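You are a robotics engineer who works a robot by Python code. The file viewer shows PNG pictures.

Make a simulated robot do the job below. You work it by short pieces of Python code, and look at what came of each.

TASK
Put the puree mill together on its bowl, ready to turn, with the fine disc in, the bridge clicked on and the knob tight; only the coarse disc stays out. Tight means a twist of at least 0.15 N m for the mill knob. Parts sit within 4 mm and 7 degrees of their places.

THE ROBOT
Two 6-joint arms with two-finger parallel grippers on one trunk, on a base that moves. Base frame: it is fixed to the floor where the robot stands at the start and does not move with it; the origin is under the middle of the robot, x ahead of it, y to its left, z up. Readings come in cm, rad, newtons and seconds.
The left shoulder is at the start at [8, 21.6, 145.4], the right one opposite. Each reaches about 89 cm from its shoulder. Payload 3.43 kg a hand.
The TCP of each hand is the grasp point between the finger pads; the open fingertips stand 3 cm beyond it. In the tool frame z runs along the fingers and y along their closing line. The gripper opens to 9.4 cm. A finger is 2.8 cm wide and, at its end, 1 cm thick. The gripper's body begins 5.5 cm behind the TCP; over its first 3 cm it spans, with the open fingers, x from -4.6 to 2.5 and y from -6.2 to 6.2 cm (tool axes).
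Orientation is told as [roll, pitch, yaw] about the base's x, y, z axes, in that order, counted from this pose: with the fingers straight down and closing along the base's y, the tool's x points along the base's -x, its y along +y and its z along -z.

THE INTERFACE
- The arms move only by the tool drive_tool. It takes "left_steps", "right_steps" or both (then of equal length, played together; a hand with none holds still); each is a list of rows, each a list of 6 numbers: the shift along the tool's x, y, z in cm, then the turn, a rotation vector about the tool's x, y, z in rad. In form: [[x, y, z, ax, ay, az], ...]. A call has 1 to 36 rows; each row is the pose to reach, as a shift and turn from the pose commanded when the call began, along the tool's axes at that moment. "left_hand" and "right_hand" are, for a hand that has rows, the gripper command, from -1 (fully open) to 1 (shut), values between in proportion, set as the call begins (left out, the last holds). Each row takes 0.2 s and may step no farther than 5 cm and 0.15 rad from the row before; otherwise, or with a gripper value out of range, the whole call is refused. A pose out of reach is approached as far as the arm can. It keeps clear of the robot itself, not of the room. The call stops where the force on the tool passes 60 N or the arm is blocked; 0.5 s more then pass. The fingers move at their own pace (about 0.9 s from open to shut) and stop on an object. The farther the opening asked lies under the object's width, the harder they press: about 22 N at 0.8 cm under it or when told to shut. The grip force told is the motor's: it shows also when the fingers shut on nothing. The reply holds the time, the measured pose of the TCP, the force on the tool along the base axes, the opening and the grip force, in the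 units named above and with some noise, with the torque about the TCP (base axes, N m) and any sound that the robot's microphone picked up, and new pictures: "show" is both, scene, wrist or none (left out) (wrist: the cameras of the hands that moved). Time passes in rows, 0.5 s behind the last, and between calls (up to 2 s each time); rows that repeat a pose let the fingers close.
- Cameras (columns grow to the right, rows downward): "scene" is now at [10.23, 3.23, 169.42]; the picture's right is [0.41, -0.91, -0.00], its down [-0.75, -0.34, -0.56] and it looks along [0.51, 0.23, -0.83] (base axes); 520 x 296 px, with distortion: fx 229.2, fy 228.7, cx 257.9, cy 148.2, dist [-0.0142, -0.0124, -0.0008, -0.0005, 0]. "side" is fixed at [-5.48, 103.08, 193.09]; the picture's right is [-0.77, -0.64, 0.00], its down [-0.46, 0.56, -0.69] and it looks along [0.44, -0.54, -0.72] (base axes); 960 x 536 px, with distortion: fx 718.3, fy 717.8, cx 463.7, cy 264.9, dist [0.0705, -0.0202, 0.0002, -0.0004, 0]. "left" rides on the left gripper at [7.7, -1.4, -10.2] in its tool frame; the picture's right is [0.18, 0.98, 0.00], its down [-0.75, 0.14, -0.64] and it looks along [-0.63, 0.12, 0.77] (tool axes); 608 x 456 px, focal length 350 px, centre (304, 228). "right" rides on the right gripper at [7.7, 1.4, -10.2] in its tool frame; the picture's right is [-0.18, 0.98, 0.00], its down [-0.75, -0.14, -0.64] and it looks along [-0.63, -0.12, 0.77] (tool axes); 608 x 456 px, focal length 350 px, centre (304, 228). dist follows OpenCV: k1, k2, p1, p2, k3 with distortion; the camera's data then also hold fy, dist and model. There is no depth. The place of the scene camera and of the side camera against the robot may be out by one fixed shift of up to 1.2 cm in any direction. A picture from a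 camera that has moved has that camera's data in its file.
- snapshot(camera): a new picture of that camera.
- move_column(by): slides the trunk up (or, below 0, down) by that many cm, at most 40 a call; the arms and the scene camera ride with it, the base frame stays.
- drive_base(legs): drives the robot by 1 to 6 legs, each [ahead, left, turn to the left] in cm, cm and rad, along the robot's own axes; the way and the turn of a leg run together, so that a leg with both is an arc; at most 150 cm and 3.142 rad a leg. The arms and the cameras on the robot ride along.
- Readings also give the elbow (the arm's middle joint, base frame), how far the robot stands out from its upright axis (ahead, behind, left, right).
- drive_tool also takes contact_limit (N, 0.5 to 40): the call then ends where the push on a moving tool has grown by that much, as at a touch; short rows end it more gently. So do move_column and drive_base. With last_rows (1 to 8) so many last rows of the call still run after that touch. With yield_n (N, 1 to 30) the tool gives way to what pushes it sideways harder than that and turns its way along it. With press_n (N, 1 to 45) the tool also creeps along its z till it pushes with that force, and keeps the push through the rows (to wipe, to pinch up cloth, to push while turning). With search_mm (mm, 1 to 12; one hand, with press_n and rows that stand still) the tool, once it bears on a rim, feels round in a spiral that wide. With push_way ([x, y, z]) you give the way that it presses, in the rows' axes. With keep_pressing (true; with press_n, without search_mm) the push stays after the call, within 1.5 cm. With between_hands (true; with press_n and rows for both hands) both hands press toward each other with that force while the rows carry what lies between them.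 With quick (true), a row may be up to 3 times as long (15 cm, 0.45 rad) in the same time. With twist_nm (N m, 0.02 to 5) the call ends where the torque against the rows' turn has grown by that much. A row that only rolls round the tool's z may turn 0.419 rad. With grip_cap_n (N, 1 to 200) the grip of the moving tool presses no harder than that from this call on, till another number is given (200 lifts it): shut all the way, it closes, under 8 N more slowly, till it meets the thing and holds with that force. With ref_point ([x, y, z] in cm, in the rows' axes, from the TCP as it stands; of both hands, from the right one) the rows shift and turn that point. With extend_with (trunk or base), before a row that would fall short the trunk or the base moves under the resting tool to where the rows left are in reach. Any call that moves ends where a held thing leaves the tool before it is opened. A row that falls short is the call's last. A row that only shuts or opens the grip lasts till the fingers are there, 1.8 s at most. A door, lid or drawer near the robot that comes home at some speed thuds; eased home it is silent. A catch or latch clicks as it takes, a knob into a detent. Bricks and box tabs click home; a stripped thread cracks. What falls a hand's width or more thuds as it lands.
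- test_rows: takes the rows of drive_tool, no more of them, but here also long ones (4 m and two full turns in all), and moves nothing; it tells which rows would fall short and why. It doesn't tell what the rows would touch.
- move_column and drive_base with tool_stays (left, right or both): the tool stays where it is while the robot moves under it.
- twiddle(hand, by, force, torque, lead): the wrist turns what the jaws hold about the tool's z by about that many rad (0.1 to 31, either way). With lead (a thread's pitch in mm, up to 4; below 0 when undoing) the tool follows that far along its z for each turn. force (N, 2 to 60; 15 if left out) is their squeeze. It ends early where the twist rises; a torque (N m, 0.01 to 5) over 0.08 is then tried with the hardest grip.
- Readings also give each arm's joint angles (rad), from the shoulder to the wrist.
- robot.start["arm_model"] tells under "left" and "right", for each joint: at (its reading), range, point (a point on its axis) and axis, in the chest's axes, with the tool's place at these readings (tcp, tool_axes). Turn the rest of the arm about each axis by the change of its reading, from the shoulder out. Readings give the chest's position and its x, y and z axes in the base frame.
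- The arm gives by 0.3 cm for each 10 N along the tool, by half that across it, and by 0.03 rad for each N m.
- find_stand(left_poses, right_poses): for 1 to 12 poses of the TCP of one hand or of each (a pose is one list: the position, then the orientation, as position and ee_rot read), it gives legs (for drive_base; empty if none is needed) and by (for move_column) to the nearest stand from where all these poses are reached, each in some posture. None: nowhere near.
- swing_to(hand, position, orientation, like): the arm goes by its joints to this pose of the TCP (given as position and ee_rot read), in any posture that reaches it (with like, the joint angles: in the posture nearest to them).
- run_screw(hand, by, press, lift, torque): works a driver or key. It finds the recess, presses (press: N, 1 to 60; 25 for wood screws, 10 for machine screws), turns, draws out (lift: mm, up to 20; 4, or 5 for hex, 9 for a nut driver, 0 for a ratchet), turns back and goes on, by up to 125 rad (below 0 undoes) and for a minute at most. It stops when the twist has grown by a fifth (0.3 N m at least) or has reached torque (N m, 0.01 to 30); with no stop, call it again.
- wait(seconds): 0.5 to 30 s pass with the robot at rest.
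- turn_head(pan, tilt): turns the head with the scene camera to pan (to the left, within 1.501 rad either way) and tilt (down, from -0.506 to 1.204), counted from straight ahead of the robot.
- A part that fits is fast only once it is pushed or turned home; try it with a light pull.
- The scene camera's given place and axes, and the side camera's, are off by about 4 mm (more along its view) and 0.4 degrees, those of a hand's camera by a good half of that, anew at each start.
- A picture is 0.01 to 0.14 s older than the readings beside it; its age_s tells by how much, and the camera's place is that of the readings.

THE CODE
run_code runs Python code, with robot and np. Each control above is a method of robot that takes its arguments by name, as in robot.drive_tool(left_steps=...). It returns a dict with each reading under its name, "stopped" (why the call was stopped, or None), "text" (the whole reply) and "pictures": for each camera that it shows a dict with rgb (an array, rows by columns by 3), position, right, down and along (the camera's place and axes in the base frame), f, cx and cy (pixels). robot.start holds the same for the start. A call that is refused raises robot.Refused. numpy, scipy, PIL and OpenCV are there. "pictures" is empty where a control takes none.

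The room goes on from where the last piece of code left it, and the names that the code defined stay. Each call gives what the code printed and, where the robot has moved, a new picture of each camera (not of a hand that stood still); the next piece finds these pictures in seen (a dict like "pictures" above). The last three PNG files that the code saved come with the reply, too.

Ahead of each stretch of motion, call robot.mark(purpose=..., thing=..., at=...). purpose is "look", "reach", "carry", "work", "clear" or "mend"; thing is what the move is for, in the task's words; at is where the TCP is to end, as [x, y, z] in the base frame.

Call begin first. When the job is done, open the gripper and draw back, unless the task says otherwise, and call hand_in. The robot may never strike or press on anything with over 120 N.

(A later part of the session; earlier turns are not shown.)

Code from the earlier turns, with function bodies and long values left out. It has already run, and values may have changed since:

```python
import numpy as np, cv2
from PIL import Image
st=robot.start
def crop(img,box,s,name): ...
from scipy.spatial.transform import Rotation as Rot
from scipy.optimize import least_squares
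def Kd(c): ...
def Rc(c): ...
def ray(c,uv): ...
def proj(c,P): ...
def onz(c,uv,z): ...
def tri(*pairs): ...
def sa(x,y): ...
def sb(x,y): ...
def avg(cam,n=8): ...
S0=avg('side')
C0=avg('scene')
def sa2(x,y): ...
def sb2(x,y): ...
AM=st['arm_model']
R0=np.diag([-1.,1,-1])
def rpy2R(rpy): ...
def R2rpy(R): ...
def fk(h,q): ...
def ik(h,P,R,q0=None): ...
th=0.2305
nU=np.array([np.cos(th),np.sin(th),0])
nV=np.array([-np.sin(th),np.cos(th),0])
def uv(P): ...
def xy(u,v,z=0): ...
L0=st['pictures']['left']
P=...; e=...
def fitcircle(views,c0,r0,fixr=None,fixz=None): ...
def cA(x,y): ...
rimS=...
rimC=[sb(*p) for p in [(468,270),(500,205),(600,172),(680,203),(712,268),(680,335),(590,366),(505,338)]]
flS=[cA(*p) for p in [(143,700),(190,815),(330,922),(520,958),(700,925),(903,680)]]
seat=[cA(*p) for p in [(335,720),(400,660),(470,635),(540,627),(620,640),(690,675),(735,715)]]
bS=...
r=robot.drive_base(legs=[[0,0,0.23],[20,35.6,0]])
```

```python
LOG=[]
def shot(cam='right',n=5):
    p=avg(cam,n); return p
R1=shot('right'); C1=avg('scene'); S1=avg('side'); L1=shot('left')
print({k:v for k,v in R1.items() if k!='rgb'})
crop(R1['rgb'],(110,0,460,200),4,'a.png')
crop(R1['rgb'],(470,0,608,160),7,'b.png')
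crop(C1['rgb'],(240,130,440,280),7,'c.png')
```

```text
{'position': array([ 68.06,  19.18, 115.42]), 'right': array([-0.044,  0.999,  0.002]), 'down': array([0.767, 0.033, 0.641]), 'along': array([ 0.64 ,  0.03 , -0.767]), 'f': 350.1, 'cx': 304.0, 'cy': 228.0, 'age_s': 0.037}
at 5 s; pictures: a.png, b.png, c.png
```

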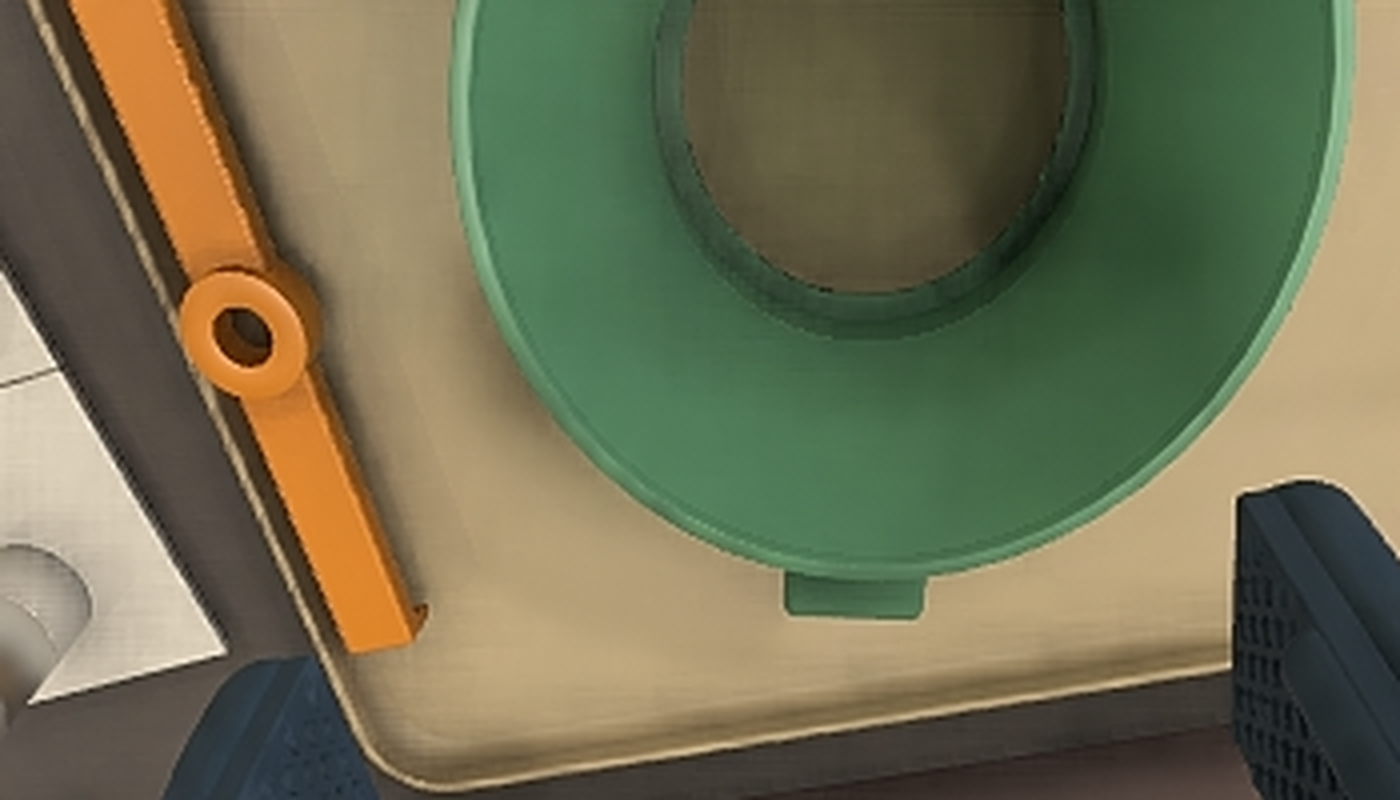

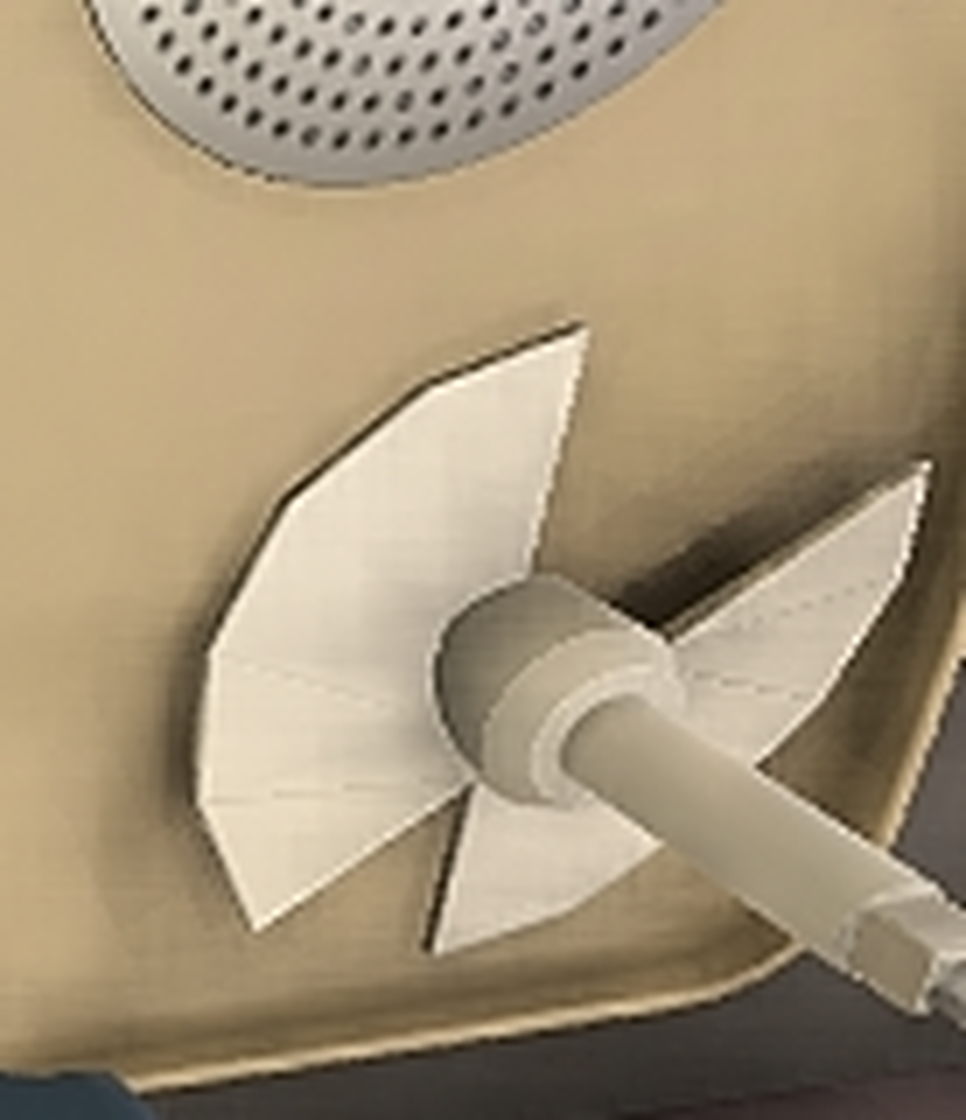

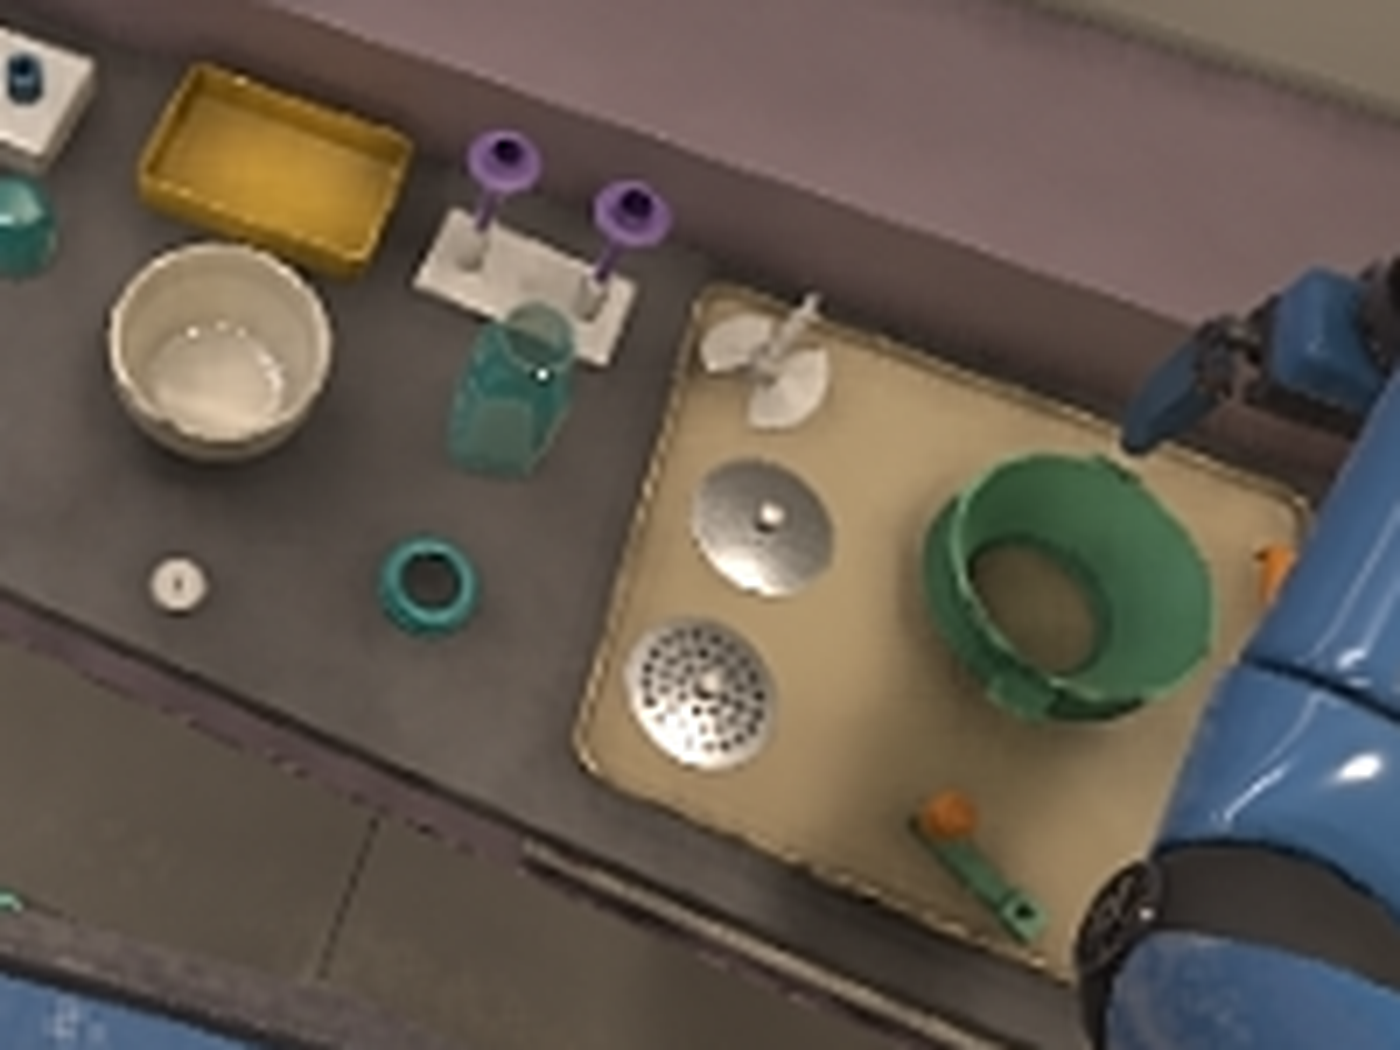

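```python
for i in range(3):
    s=robot.snapshot(camera='right'); p=s['pictures']['right']; print(list(s.keys()),p['position'].tolist(),p['right'].tolist())
print(s['text'])
def cR(x,y): return (110+x/4-0.5,0+y/4-0.5)
def c1(x,y): return (240+x/7-0.5,130+y/7-0.5)
P,e=tri((R1,cR(243,335)),(S0,cA(775,272)),(C0,sb(806,328)));print('bridge hole',P,e)
P,e=tri((R1,cR(787,613)),(S0,cA(228,362)));print('ear',P,e)
P,e=tri((R1,cR(921,619)),(S0,cA(128,440)));print('ear',P,e)
P,e=tri((R1,(470+588/7-.5,327/7-.5)),(S0,(315+438/9-.5,220+484/9-.5)));print('blade',P,e)
rimR=[cR(*p) for p in [(452,20),(452,150),(490,320),(570,445),(680,528),(780,568),(960,571),(1100,510),(1225,400),(1320,250),(1355,60)]]
for z in (93,93.5,94,94.5): print('rim',z,fitcircle([(R1,rimR)],[72.7,21.8,z],6.4,fixz=z))
cb=[cR(*p) for p in [(657,20),(655,130),(700,245),(780,315),(870,340),(970,318),(1060,235),(1105,110),(1107,30)]]
for z in (87,87.5,88,88.5): print('conebottom',z,fitcircle([(R1,cb)],[72.7,21.8,z],4,fixz=z))
hb=[cR(*p) for p in [(690,10),(683,100),(715,205),(790,275),(865,293),(950,272),(1030,200),(1070,90),(1067,15)]]
for z in (86.5,87,87.5): print('hole',z,fitcircle([(R1,hb)],[72.7,21.8,z],4,fixz=z))
```

```text
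['stopped', 'text', 'taken', 'pictures'] [68.06, 19.18, 115.42] [-0.0444, 0.999, 0.0015]
['stopped', 'text', 'taken', 'pictures'] [68.06, 19.18, 115.42] [-0.0444, 0.999, 0.0015]
['stopped', 'text', 'taken', 'pictures'] [68.06, 19.18, 115.42] [-0.0444, 0.999, 0.0015]
taken
bridge hole [76.635 10.264 89.915] [0.204 0.309 0.391]
ear [80.994 20.025 91.231] [0.216 0.216]
ear [81.07  22.612 91.07 ] [0.192 0.192]
blade [73.884 38.53  86.312] [0.267 0.267]
rim 93 (array([72.707, 21.114, 93.   ]), np.float64(6.4252424447459875), np.float64(0.045653029796185816))
rim 93.5 (array([72.603, 21.071, 93.5  ]), np.float64(6.281949794556808), np.float64(0.044634897998769116))
rim 94 (array([72.499, 21.027, 94.   ]), np.float64(6.138657144382709), np.float64(0.04361676620135078))
rim 94.5 (array([72.396, 20.984, 94.5  ]), np.float64(5.995364494220603), np.float64(0.04259863440393329))
conebottom 87 (array([72.916, 21.263, 87.   ]), np.float64(4.0636517080556125), np.float64(0.03901865316029782))
conebottom 87.5 (array([72.831, 21.226, 87.5  ]), np.float64(3.99215889095417), np.float64(0.03833218846712043))
conebottom 88 (array([72.745, 21.189, 88.   ]), np.float64(3.9206660738235537), np.float64(0.037645723773941694))
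conebottom 88.5 (array([72.66 , 21.153, 88.5  ]), np.float64(3.8491732567165933), np.float64(0.036959259080763536))
hole 86.5 (array([72.753, 21.192, 86.5  ]), np.float64(3.5026511787161905), np.float64(0.010995208863880451))
hole 87 (array([72.672, 21.157, 87.   ]), np.float64(3.4420935858394652), np.float64(0.010805111891822025))
hole 87.5 (array([72.59 , 21.122, 87.5  ]), np.float64(3.3815359929618998), np.float64(0.010615014919763669))
at 5 s; pictures: none, as the robot has not moved
```

```python
from scipy.spatial.transform import Slerp
from scipy.interpolate import CubicSpline, PchipInterpolator
last=r
def meas(h,rr=None):
    rr=rr or last
    return np.array(rr[h+'_position'],float),rpy2R(rr[h+'_ee_rot'])
cmd={h:meas(h) for h in ('left','right')}
def Rz(a): return Rot.from_euler('z',a).as_matrix()
def Rdown(yaw_deg,roll_deg=0,pitch_deg=0): return rpy2R(np.radians([roll_deg,pitch_deg,yaw_deg]))
def path(h,wps,v=3.5,w=0.12,n=None,ease=True):
    P=[cmd[h][0]]+[np.array(p,float) for p,_ in wps]; Rs=[cmd[h][1]]+[R for _,R in wps]
    seg=[max(np.linalg.norm(P[i+1]-P[i])/v,Rot.from_matrix(Rs[i+1]@Rs[i].T).magnitude()/w,1e-3) for i in range(len(wps))]
    s=np.r_[0,np.cumsum(seg)]
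    f=PchipInterpolator(s,np.array(P)) if len(P)>2 else (lambda t: P[0]+np.outer(t/s[-1],P[1]-P[0]))
    sl=Slerp(s,Rot.from_matrix(Rs))
    if n is None: n=max(1,int(np.ceil(s[-1]))+(2 if ease else 0))
    sp=np.ones(n)
    if ease and n>=5: sp[0]=.4;sp[1]=.8;sp[-1]=.3;sp[-2]=.65
    elif ease and n>=3: sp[0]=.6;sp[-1]=.5
    t=np.clip(np.cumsum(sp)/sp.sum()*s[-1],0,s[-1])
    return list(zip(f(t),sl(t).as_matrix()))
def rows(h,poses):
    p0,R_=cmd[h]
    return [list(map(float,np.r_[R_.T@(p-p0),Rot.from_matrix(R_.T@R).as_rotvec()])) for p,R in poses]
def brief(rr,hs):
    print('stopped:',rr['stopped'],'t',rr['clock'],'chest z',rr['chest position'][2])
    for h in hs: print(h,rr[h+'_position'],np.degrees(rr[h+'_ee_rot']).round(2),'F',rr[h+'_contact_force'],'T',rr[h+'_wrist_torque'],'w',rr[h+'_gripper_width'],rr[h+'_gripper_force'],'q',rr[h+'_joint angles'])
    known=('clock','left_','right_','trunk travel','robot x','stands out','chest ','head pan')
    for l in rr['text'].split('\n'):
        if not l.startswith(known): print('>>',l)
def go(right=None,left=None,rg=None,lg=None,resync=False,**kw):
    global last
    a={};hs=[]
    for h,ps,g in (('right',right,rg),('left',left,lg)):
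        if ps is not None:
            a[h+'_steps']=rows(h,ps);hs.append(h)
            if g is not None: a[h+'_hand']=float(g)
    rr=robot.drive_tool(**a,**kw); last=rr; LOG.append(rr)
    for h,ps in (('right',right),('left',left)):
        if ps is not None:
            cmd[h]=meas(h) if (rr['stopped'] or resync) else (np.array(ps[-1][0]),ps[-1][1])
    brief(rr,hs); return rr
def test(right=None,left=None):
    a={}
    if right is not None:a['right_steps']=rows('right',right)
    if left is not None:a['left_steps']=rows('left',left)
    print(robot.test_rows(**a)['text'])
def gw(w): return float(np.clip(1-2*w/9.4,-1,1))
def reach(h,P,R,q0=None):
    c=np.array(last['chest position']);A=np.array(last['chest axes']).T
    q,e=ik(h,A.T@(np.array(P)-c),A.T@R,q0 if q0 is not None else last[h+'_joint angles'])
    return q,e,A@fk(h,q)[2][3]+c
HC=np.array([72.7,21.15,92.9]); az=np.radians(-100); e_=np.array([np.cos(az),np.sin(az),0])
Rh=Rdown(-10,21); print(Rh)
Ph=HC+6.22*e_-0.8*Rh[:,2]; Ppre=Ph-6*Rh[:,2]
BW=np.array([56.5,64.8,92.8])
Rl=Rdown(-20,0,-70); print(Rl)
Pl=BW+16*np.array([np.cos(np.radians(160)),np.sin(np.radians(160)),0]);Pl[2]=100.5
print(reach('right',Ppre,Rh),reach('right',Ph,Rh),reach('left',Pl,Rl),sep='\n')
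pl=path('left',[(Pl,Rl)]); pr=path('right',[(Ppre,Rh)],n=len(pl)); print(len(pl))
test(pr,pl)
```

```text
[[-0.985  0.162  0.062]
 [ 0.174  0.919  0.353]
 [-0.     0.358 -0.934]]
[[-0.321  0.342  0.883]
 [ 0.117  0.94  -0.321]
 [-0.94   0.    -0.342]]
(array([ 0.556,  0.351,  0.   ,  1.355,  0.366, -1.751, -0.093]), np.float64(4.553226267818086e-13), array([ 39.637,  15.626, 117.784]))
(array([ 0.512,  0.354,  0.   ,  1.174,  0.362, -1.569, -0.115]), np.float64(7.137302751074957e-11), array([ 39.963,  16.266, 117.845]))
(array([ 0.791, -0.495,  0.   ,  1.879,  1.255, -1.322, -1.68 ]), np.float64(3.74825202061612e-14), array([  7.417,  50.818, 116.96 ]))
14
left hand would fall short: row 3, 4, 5, 6, 7, 8, 9, 10, 11, 12, 13, 14 (row 3: the arm would meet the robot's body; short by 1.0 cm and 0.122 rad; the last pose is in reach with the trunk moved by -65.0 cm; with extend_with the robot looks for a place from which the rows are in reach)
at 5 s; pictures: scene, side
```

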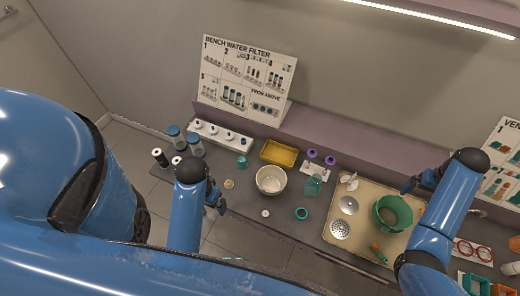

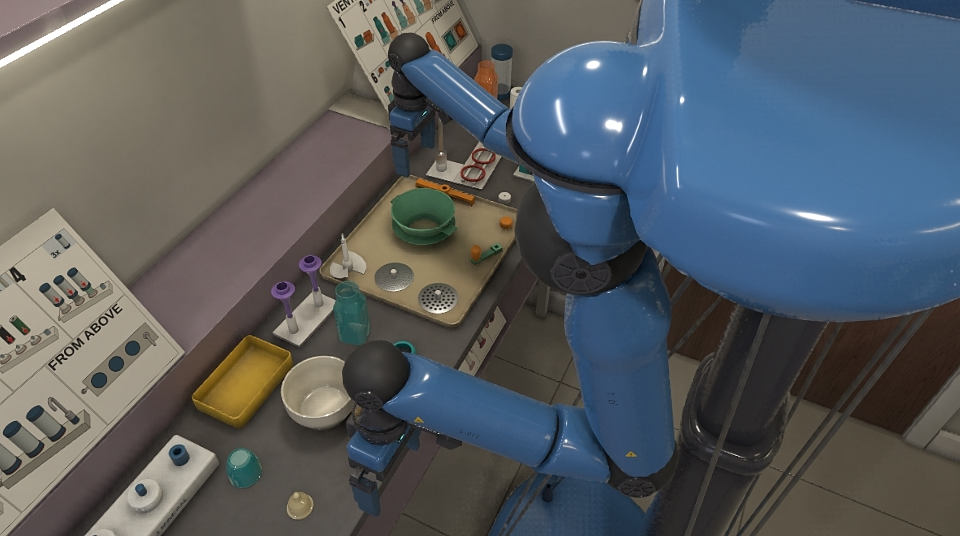

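```python
print('green can',tri((L1,(560,292)),(C1,(177,160))), 'black',onz(C1,(157,152),99))
print('teat',tri((L1,(306,238)),(S0,(299,497))))
for azd,D,pit in [(-35,16,-70),(-45,16,-70),(-40,16,-70),(-45,16,-75)]:
    Rl=Rdown(azd,0,pit); d=np.array([np.cos(np.radians(azd)),np.sin(np.radians(azd)),0])
    Pl=BW-D*d;Pl[2]=100.5
    print(azd,Pl,'cam',Pl+Rl@np.array([7.7,-1.4,-10.2]),'wrist',Pl-20.5*Rl[:,2],reach('left',Pl,Rl))
    Pf=BW-7.5*d;Pf[2]=103.5
    print(reach('left',Pf,Rdown(azd,0,-80)))
    pl=path('left',[(Pl,Rl),(Pf,Rdown(azd,0,-80))]); test(None,pl)
```

```text
green can (array([ 39.271, 102.151,  94.169]), array([0.807, 0.807])) black [ 36.49  107.538  99.   ]
teat (array([46.08 , 79.656, 89.392]), array([0.113, 0.113]))
-35 [ 43.394  73.977 100.5  ] cam [32.582 79.839 96.753] wrist [ 27.614  85.026 107.511] (array([ 0.816, -0.25 ,  0.   ,  1.711,  1.215, -1.615, -1.702]), np.float64(2.1024247514531916e-14), array([ 12.   ,  58.051, 114.607]))
(array([ 0.524, -0.235,  0.   ,  1.684,  1.42 , -1.349, -1.656]), np.float64(3.709438709473917e-14), array([ 11.167,  59.401, 114.532]))
left hand would fall short: row 2, 3, 4, 5, 6, 7, 8, 9, 10, 11, 12, 13, 14, 15, 16, 17 (row 2: the arm would meet the robot's body; short by 0.6 cm and 0.07 rad; another posture of the arm reaches the last pose; with extend_with the robot looks for a place from which the rows are in reach)
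-45 [ 45.186  76.114 100.5  ] cam [35.557 83.763 96.753] wrist [ 31.565  89.735 107.511] (array([ 0.783, -0.086,  0.   ,  1.558,  1.196, -1.75 , -1.741]), np.float64(9.529832972285217e-14), array([ 15.015,  63.224, 114.226]))
(array([ 0.542, -0.105,  0.   ,  1.564,  1.4  , -1.539, -1.677]), np.float64(1.8796657737202837e-14), array([ 14.612,  62.634, 114.219]))
left hand would fall short: row 2, 3, 4, 5, 6, 7, 8, 9, 10, 11, 12, 13, 14, 15, 16, 17, 18 (row 2: the arm would meet the robot's body; short by 0.7 cm and 0.07 rad; another posture of the arm reaches the last pose; with extend_with the robot looks for a place from which the rows are in reach)
-40 [ 44.243  75.085 100.5  ] cam [33.984 81.866 96.753] wrist [ 29.486  87.467 107.511] (array([ 0.802, -0.168,  0.   ,  1.638,  1.206, -1.686, -1.718]), np.float64(1.3934716864760594e-14), array([ 13.465,  60.651, 114.293]))
(array([ 0.537, -0.171,  0.   ,  1.627,  1.409, -1.449, -1.664]), np.float64(3.740328677596318e-14), array([ 12.89 ,  60.973, 114.301]))
left hand would fall short: row 2, 3, 4, 5, 6, 7, 8, 9, 10, 11, 12, 13, 14, 15, 16, 17, 18 (row 2: the arm would meet the robot's body; short by 0.6 cm and 0.07 rad; another posture of the arm reaches the last pose; with extend_with the robot looks for a place from which the rows are in reach)
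-45 [ 45.186  76.114 100.5  ] cam [35.82  83.5   95.702] wrist [ 31.185  90.115 105.806] (array([ 0.799, -0.071,  0.   ,  1.488,  1.27 , -1.764, -1.784]), np.float64(1.1399433533267544e-12), array([ 15.288,  63.696, 114.24 ]))
(array([ 0.542, -0.105,  0.   ,  1.564,  1.4  , -1.539, -1.677]), np.float64(1.8796657737202837e-14), array([ 14.612,  62.634, 114.219]))
left hand would fall short: row 2, 3, 4, 5, 6, 7, 8, 9, 10, 11, 12, 13, 14, 15, 16, 17, 18 (row 2: the arm would meet the robot's body; short by 0.7 cm and 0.07 rad; another posture of the arm reaches the last pose; with extend_with the robot looks for a place from which the rows are in reach)
at 5 s; pictures: scene, side
```

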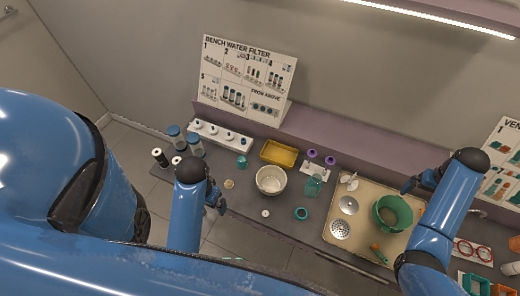

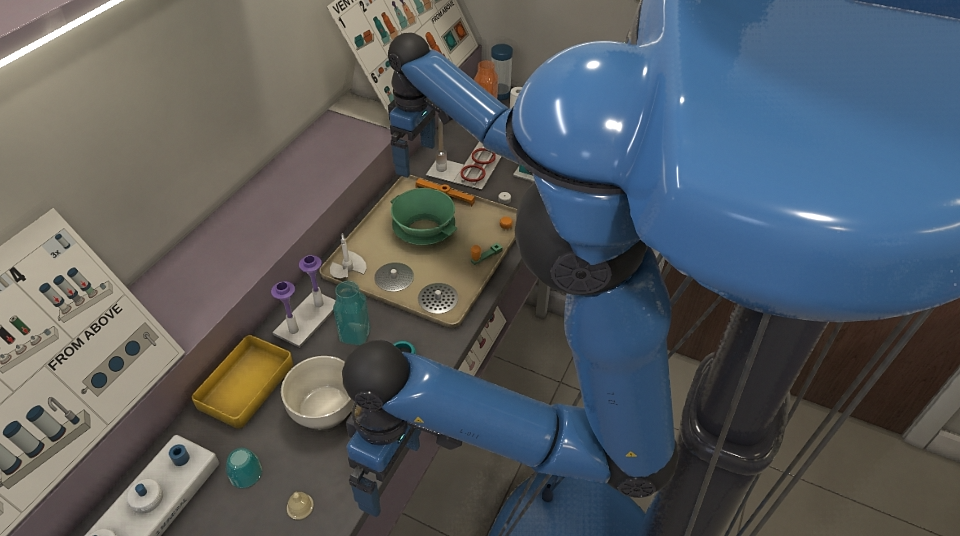

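```python
azd=-45;Rl=Rdown(azd,0,-70); d=np.array([np.cos(np.radians(azd)),np.sin(np.radians(azd)),0])
Pl=BW-16*d;Pl[2]=100.5
p0,Ra=cmd['left']; W0=p0-20.5*Ra[:,2]; W1=Pl-20.5*Rl[:,2]
sl=Slerp([0,1],Rot.from_matrix([Ra,Rl])); wps=[]
for t in np.linspace(0,1,7)[1:]:
    Rt=sl(t).as_matrix(); W=W0+(W1-W0)*t+np.array([1.5,2,3.0])*np.sin(np.pi*t); wps.append((W+20.5*Rt[:,2],Rt))
pl=path('left',wps,w=0.125); print(len(pl))
for p,R in pl: print(p,'tip',(p+3*R[:,2])[2].round(1),'cam',p+R@np.array([7.7,-1.4,-10.2]))
pr=path('right',[(Ppre,Rh)],n=len(pl))
test(pr,pl)
```

```text
15
[ 32.668  73.811 105.17 ] tip 102.2 cam [ 25.023  70.965 115.107]
[ 34.441  74.68  104.734] tip 101.8 cam [ 25.943  72.475 114.127]
[ 36.53   75.598 104.298] tip 101.4 cam [ 27.078  74.236 112.905]
[ 38.516  76.377 103.983] tip 101.1 cam [ 28.244  75.896 111.699]
[ 40.332  76.982 103.721] tip 101.0 cam [ 29.388  77.408 110.454]
[ 41.92   77.386 103.475] tip 100.8 cam [ 30.46   78.731 109.145]
[ 43.301  77.659 103.24 ] tip 100.8 cam [ 31.488  79.924 107.783]
[ 44.374  77.673 102.967] tip 100.7 cam [ 32.378  80.844 106.332]
[ 45.249  77.607 102.656] tip 100.5 cam [ 33.239  81.66  104.812]
[ 45.682  77.482 102.302] tip 100.4 cam [ 33.831  82.378 103.231]
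[ 45.933  77.172 101.889] tip 100.2 cam [ 34.408  82.864 101.593]
[ 45.991  76.826 101.446] tip 100.0 cam [34.958 83.252 99.942]
[ 45.716  76.475 100.976] tip 99.7 cam [35.332 83.567 98.298]
[ 45.376  76.231 100.653] tip 99.6 cam [35.494 83.712 97.238]
[ 45.186  76.114 100.5  ] tip 99.5 cam [35.557 83.763 96.753]
every row is in reach
at 5 s; pictures: scene, side
```

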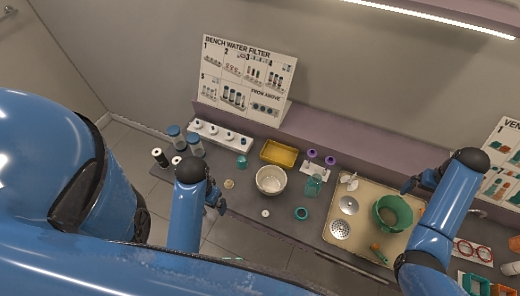

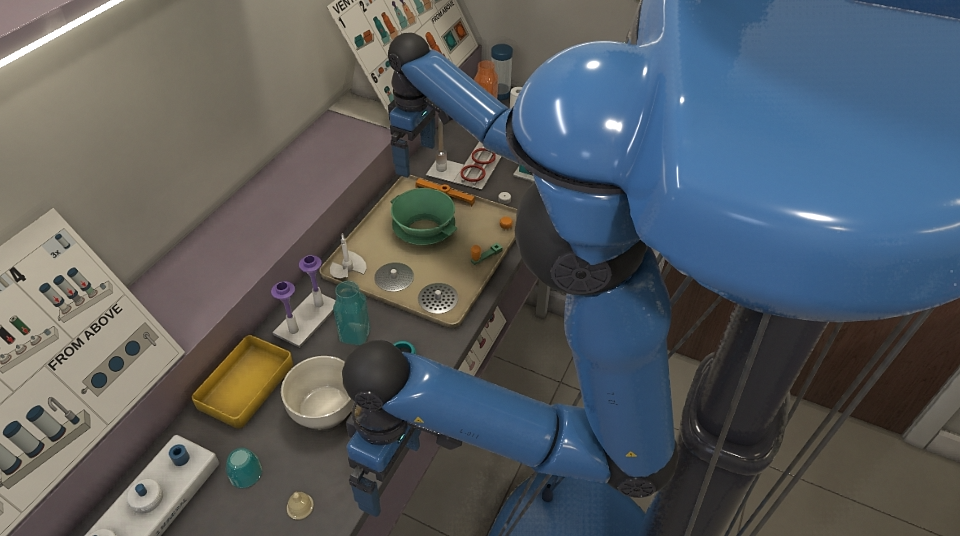

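```python
az=np.radians(-90); e_=np.array([np.cos(az),np.sin(az),0])
Rh=Rdown(0,21)
Ph=HC+6.22*e_-0.8*Rh[:,2]; Ppre=Ph-6.5*Rh[:,2]
pr=path('right',[(Ppre,Rh)],n=len(pl))
robot.mark(purpose='reach',thing='mill hopper',at=list(Ph))
rr=go(pr,pl,rg=gw(3.6))
print(Ppre,Pl)
R2=shot('right');L2=shot('left');C2=avg('scene');S2=avg('side')
```

```text
stopped: None t 8.2 chest z 150.68
right [72.74, 12.6, 99.7] [20.8  -0.29 -0.29] F [0.2, -0.2, 0.4] T [0.0, 0.0, -0.02] w 3.6 0.1 q [0.543, 0.429, 0.0, 1.248, 0.356, -1.773, -0.255]
left [45.13, 76.34, 100.28] [  0.   -70.19 -44.75] F [-0.3, 0.0, 0.0] T [0.01, -0.01, 0.01] w 9.41 0.1 q [0.789, -0.084, 0.0, 1.552, 1.196, -1.747, -1.749]
>> left joints allow a turn about the tool's z of: [1.222, -4.712]
>> right joints allow a turn about the tool's z of: [3.142, -2.618]
[72.7   12.314 99.715] [ 45.186  76.114 100.5  ]
at 8 s; pictures: scene, right, left, side
```

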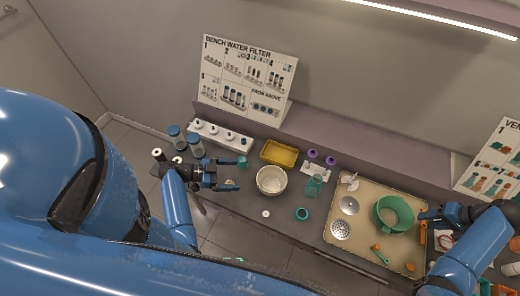

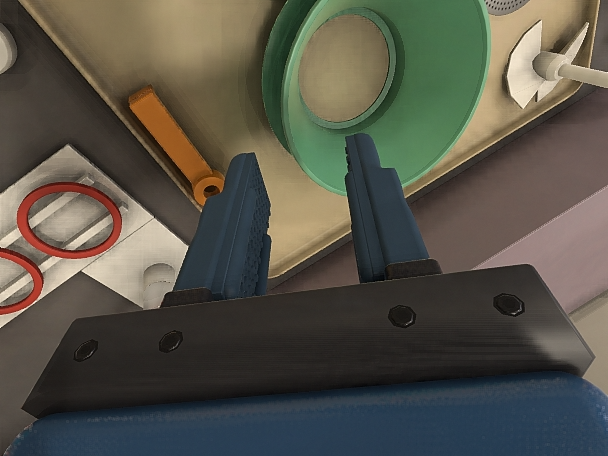

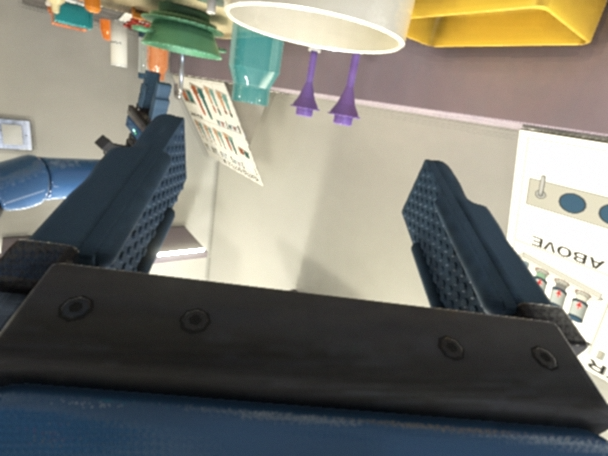

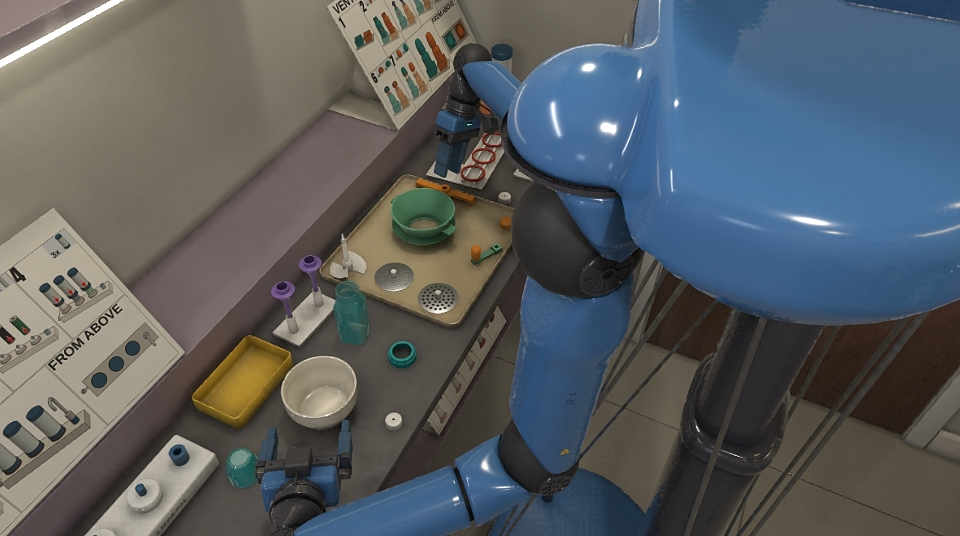

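```python
from scipy.ndimage import map_coordinates, gaussian_filter1d
def circ(c,r,ang,nrm=(0,0,1)):
    n=np.array(nrm,float);n/=np.linalg.norm(n);a=np.cross([0,1,0],n);a/=np.linalg.norm(a);b=np.cross(n,a)
    return np.array(c)+r*(np.outer(np.cos(ang),a)+np.outer(np.sin(ang),b))
def overlay(cam,curves,box=None,s=3,name='a.png',flip=False,gain=1.0):
    H,W=cam['rgb'].shape[:2]; x0,y0,x1,y1=box or (0,0,W,H)
    im=np.array(Image.fromarray(np.clip(cam['rgb'][y0:y1,x0:x1]*gain,0,255).astype(np.uint8)).resize(((x1-x0)*s,(y1-y0)*s),Image.BICUBIC))
    cols=[(255,0,0),(0,0,255),(255,0,255),(0,255,255),(255,255,0),(0,0,0)]
    for i,P in enumerate(curves):
        P=np.atleast_2d(P); U=proj(cam,P) if P.shape[1]==3 else P
        for u in U:
            q=((u-[x0,y0]+0.5)*s-0.5)
            if np.all(np.abs(q)<1e4): cv2.circle(im,(int(round(q[0])),int(round(q[1]))),1 if len(U)>12 else 2,cols[i%6],-1)
    if flip: im=im[::-1,::-1]
    Image.fromarray(np.ascontiguousarray(im)).save(name)
A72=np.linspace(0,2*np.pi,120,endpoint=False)
def hop(c): 
    c=np.array(c); return [circ(c,6.42,A72),circ(c+[0,0,-6.2],3.47,A72),circ(c+[0,0,-5.2],3.95,A72),circ(c+[0,0,-3.9],6.7,A72)]
overlay(R2,hop([72.7,21.15,93.0]),(240,0,520,210),5,'a.png')
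overlay(L2,[circ(BW,6.04,A72)],(130,0,430,130),5,'b.png',flip=True)
overlay(R2,[],(110,70,250,215),8,'c.png')
```

```text
at 8 s; pictures: a.png, b.png, c.png
```

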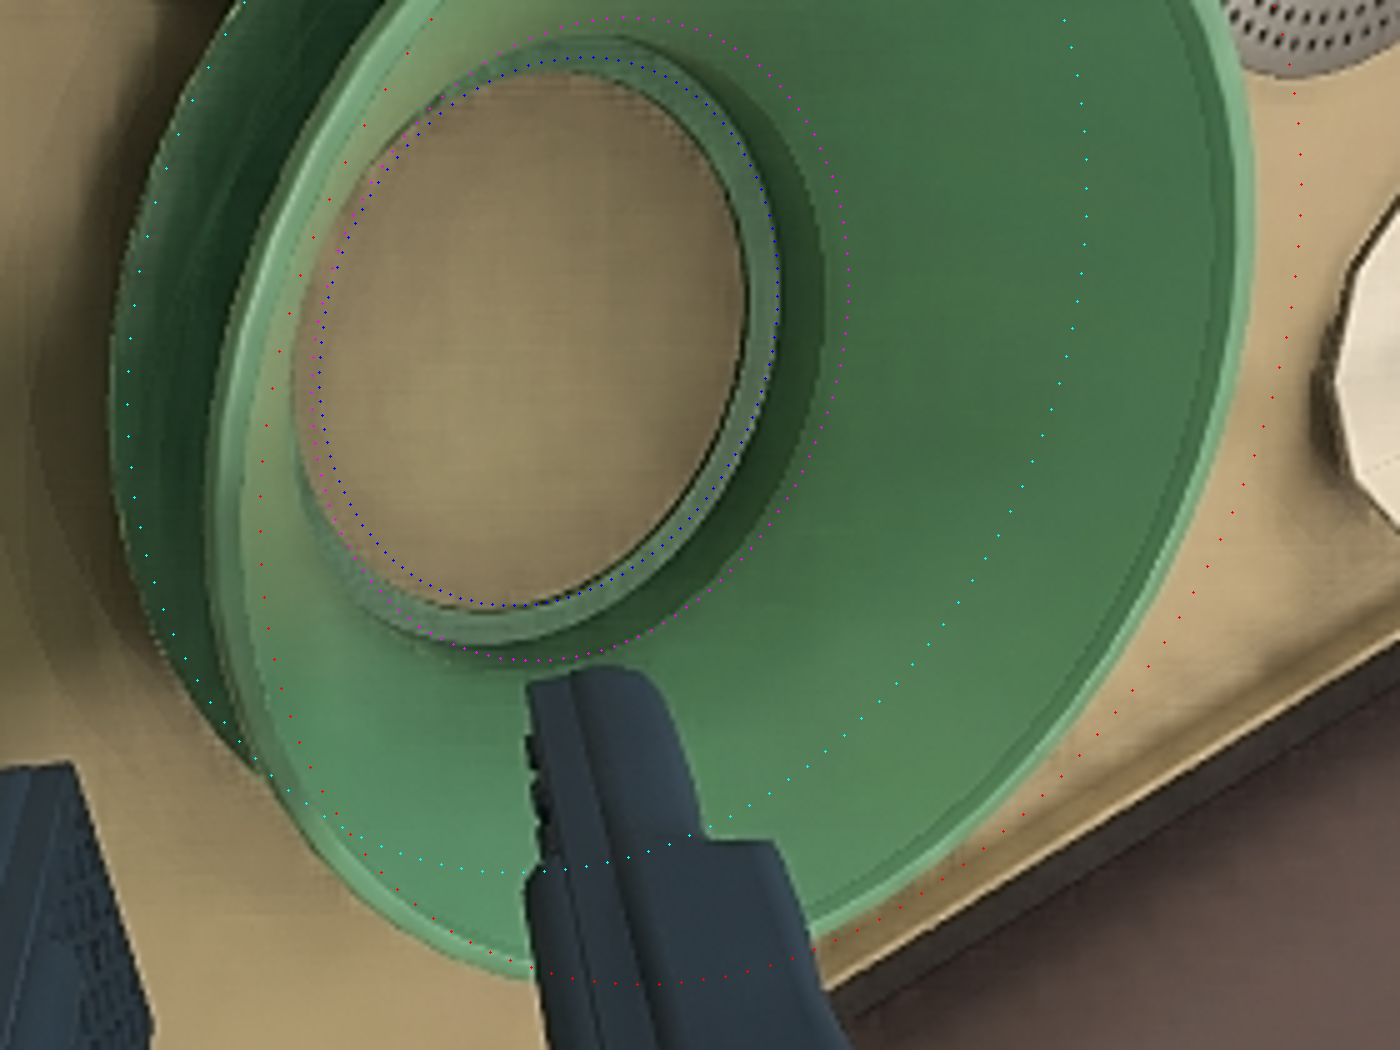

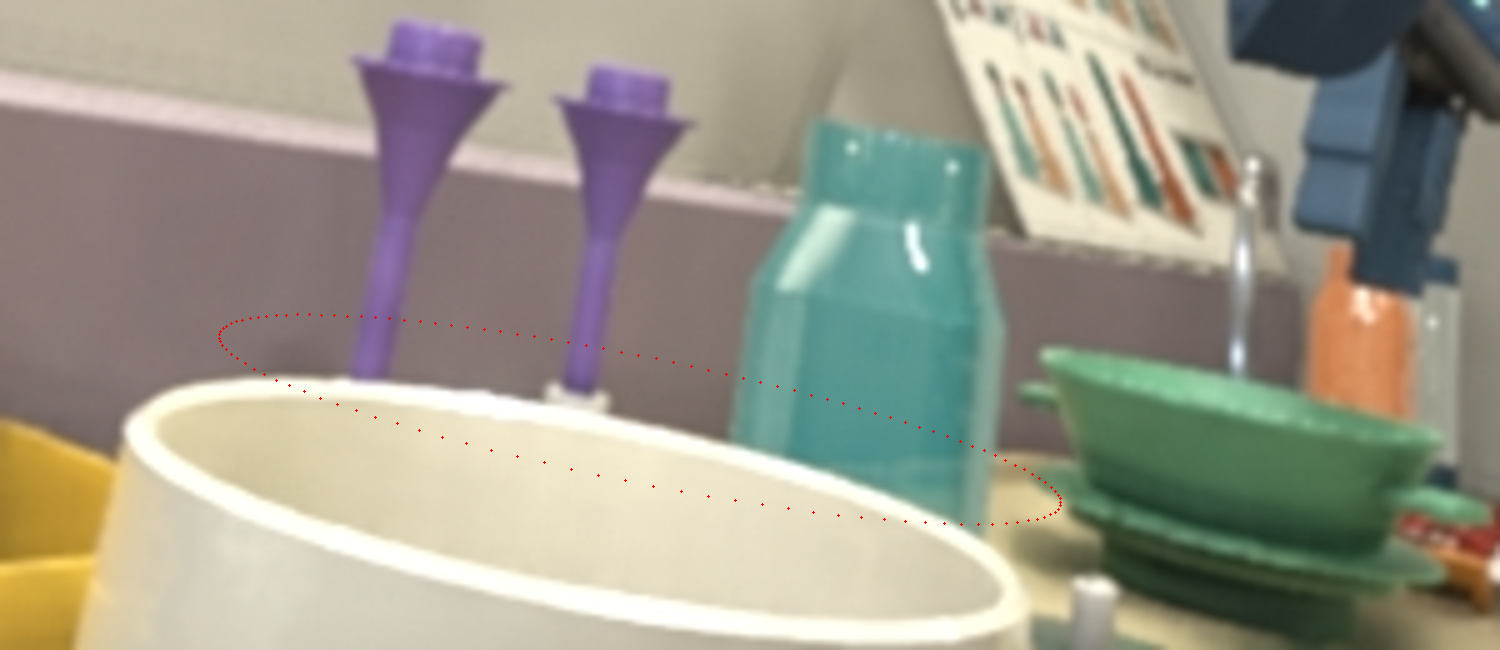

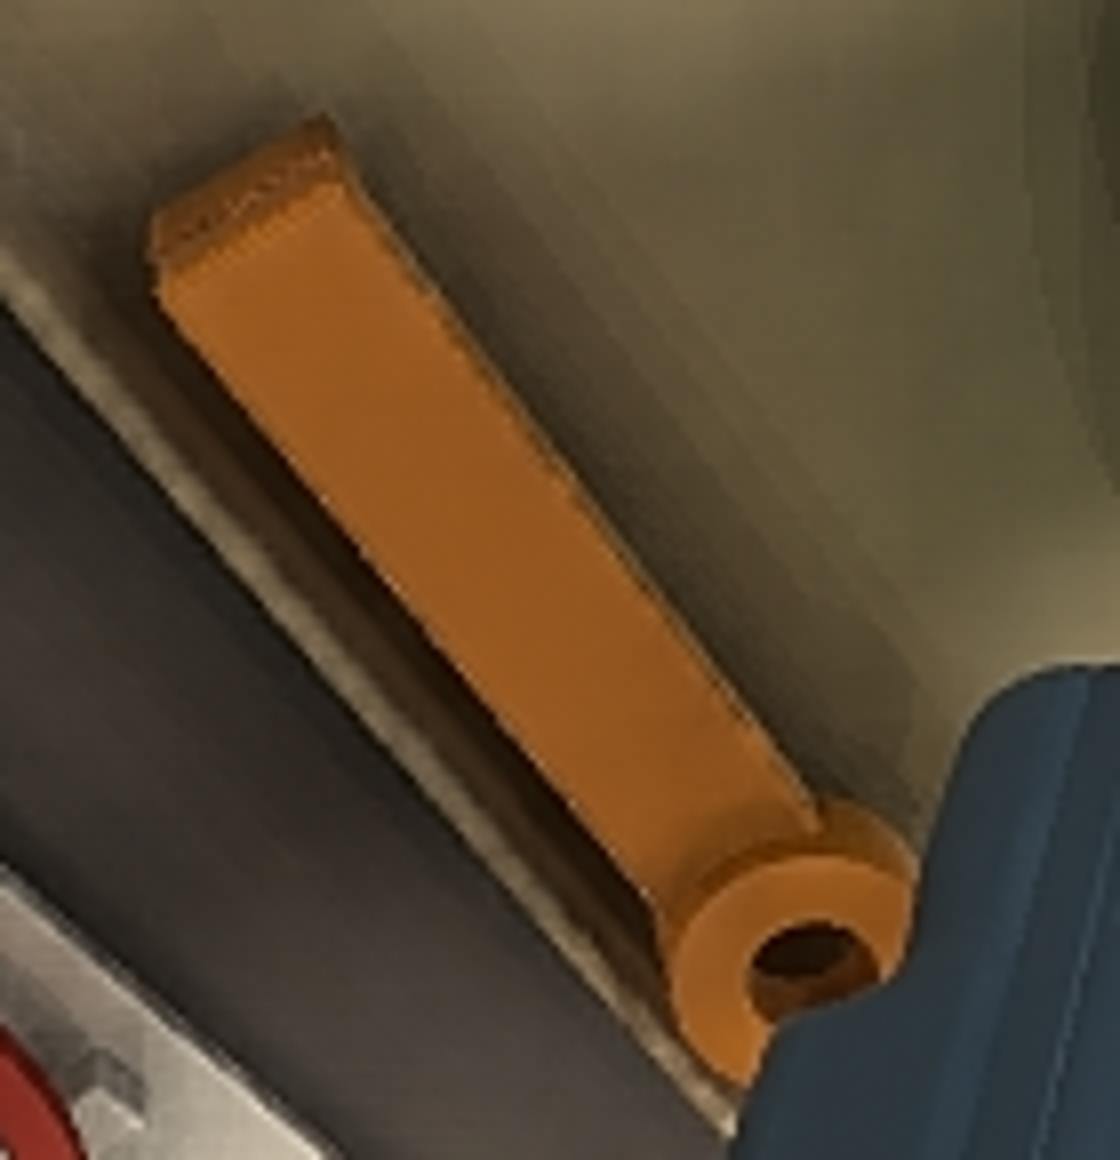

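```python
def view(cam,box,s,name,flip=False,gain=1.0,curves=(),grid=10):
    overlay(cam,list(curves),box,s,name,False,gain)
    im=np.array(Image.open(name)); x0,y0,x1,y1=box
    if flip: im=np.ascontiguousarray(im[::-1,::-1])
    H,W=im.shape[:2]
    for x in range((x0//grid+1)*grid,x1,grid):
        X=(x-x0+0.5)*s-0.5; X=int(W-1-X if flip else X); cv2.line(im,(X,0),(X,8),(255,255,0),1); cv2.putText(im,str(x),(X-12,20),0,0.4,(255,255,0),1)
    for y in range((y0//grid+1)*grid,y1,grid):
        Y=(y-y0+0.5)*s-0.5; Y=int(H-1-Y if flip else Y); cv2.line(im,(0,Y),(8,Y),(255,255,0),1); cv2.putText(im,str(y),(10,Y+4),0,0.4,(255,255,0),1)
    Image.fromarray(im).save(name)
def px(box,s,flip=False):
    x0,y0,x1,y1=box
    if flip: return lambda X,Y:(x1-(X+0.5)/s-0.5,y1-(Y+0.5)/s-0.5)
    return lambda X,Y:(x0+(X+0.5)/s-0.5,y0+(Y+0.5)/s-0.5)
view(R2,(480,0,608,128),8,'a.png')
view(R2,(0,120,200,320),5,'b.png')
view(R1,(0,0,200,200),5,'c.png')
```

```text
at 8 s; pictures: a.png, b.png, c.png
```

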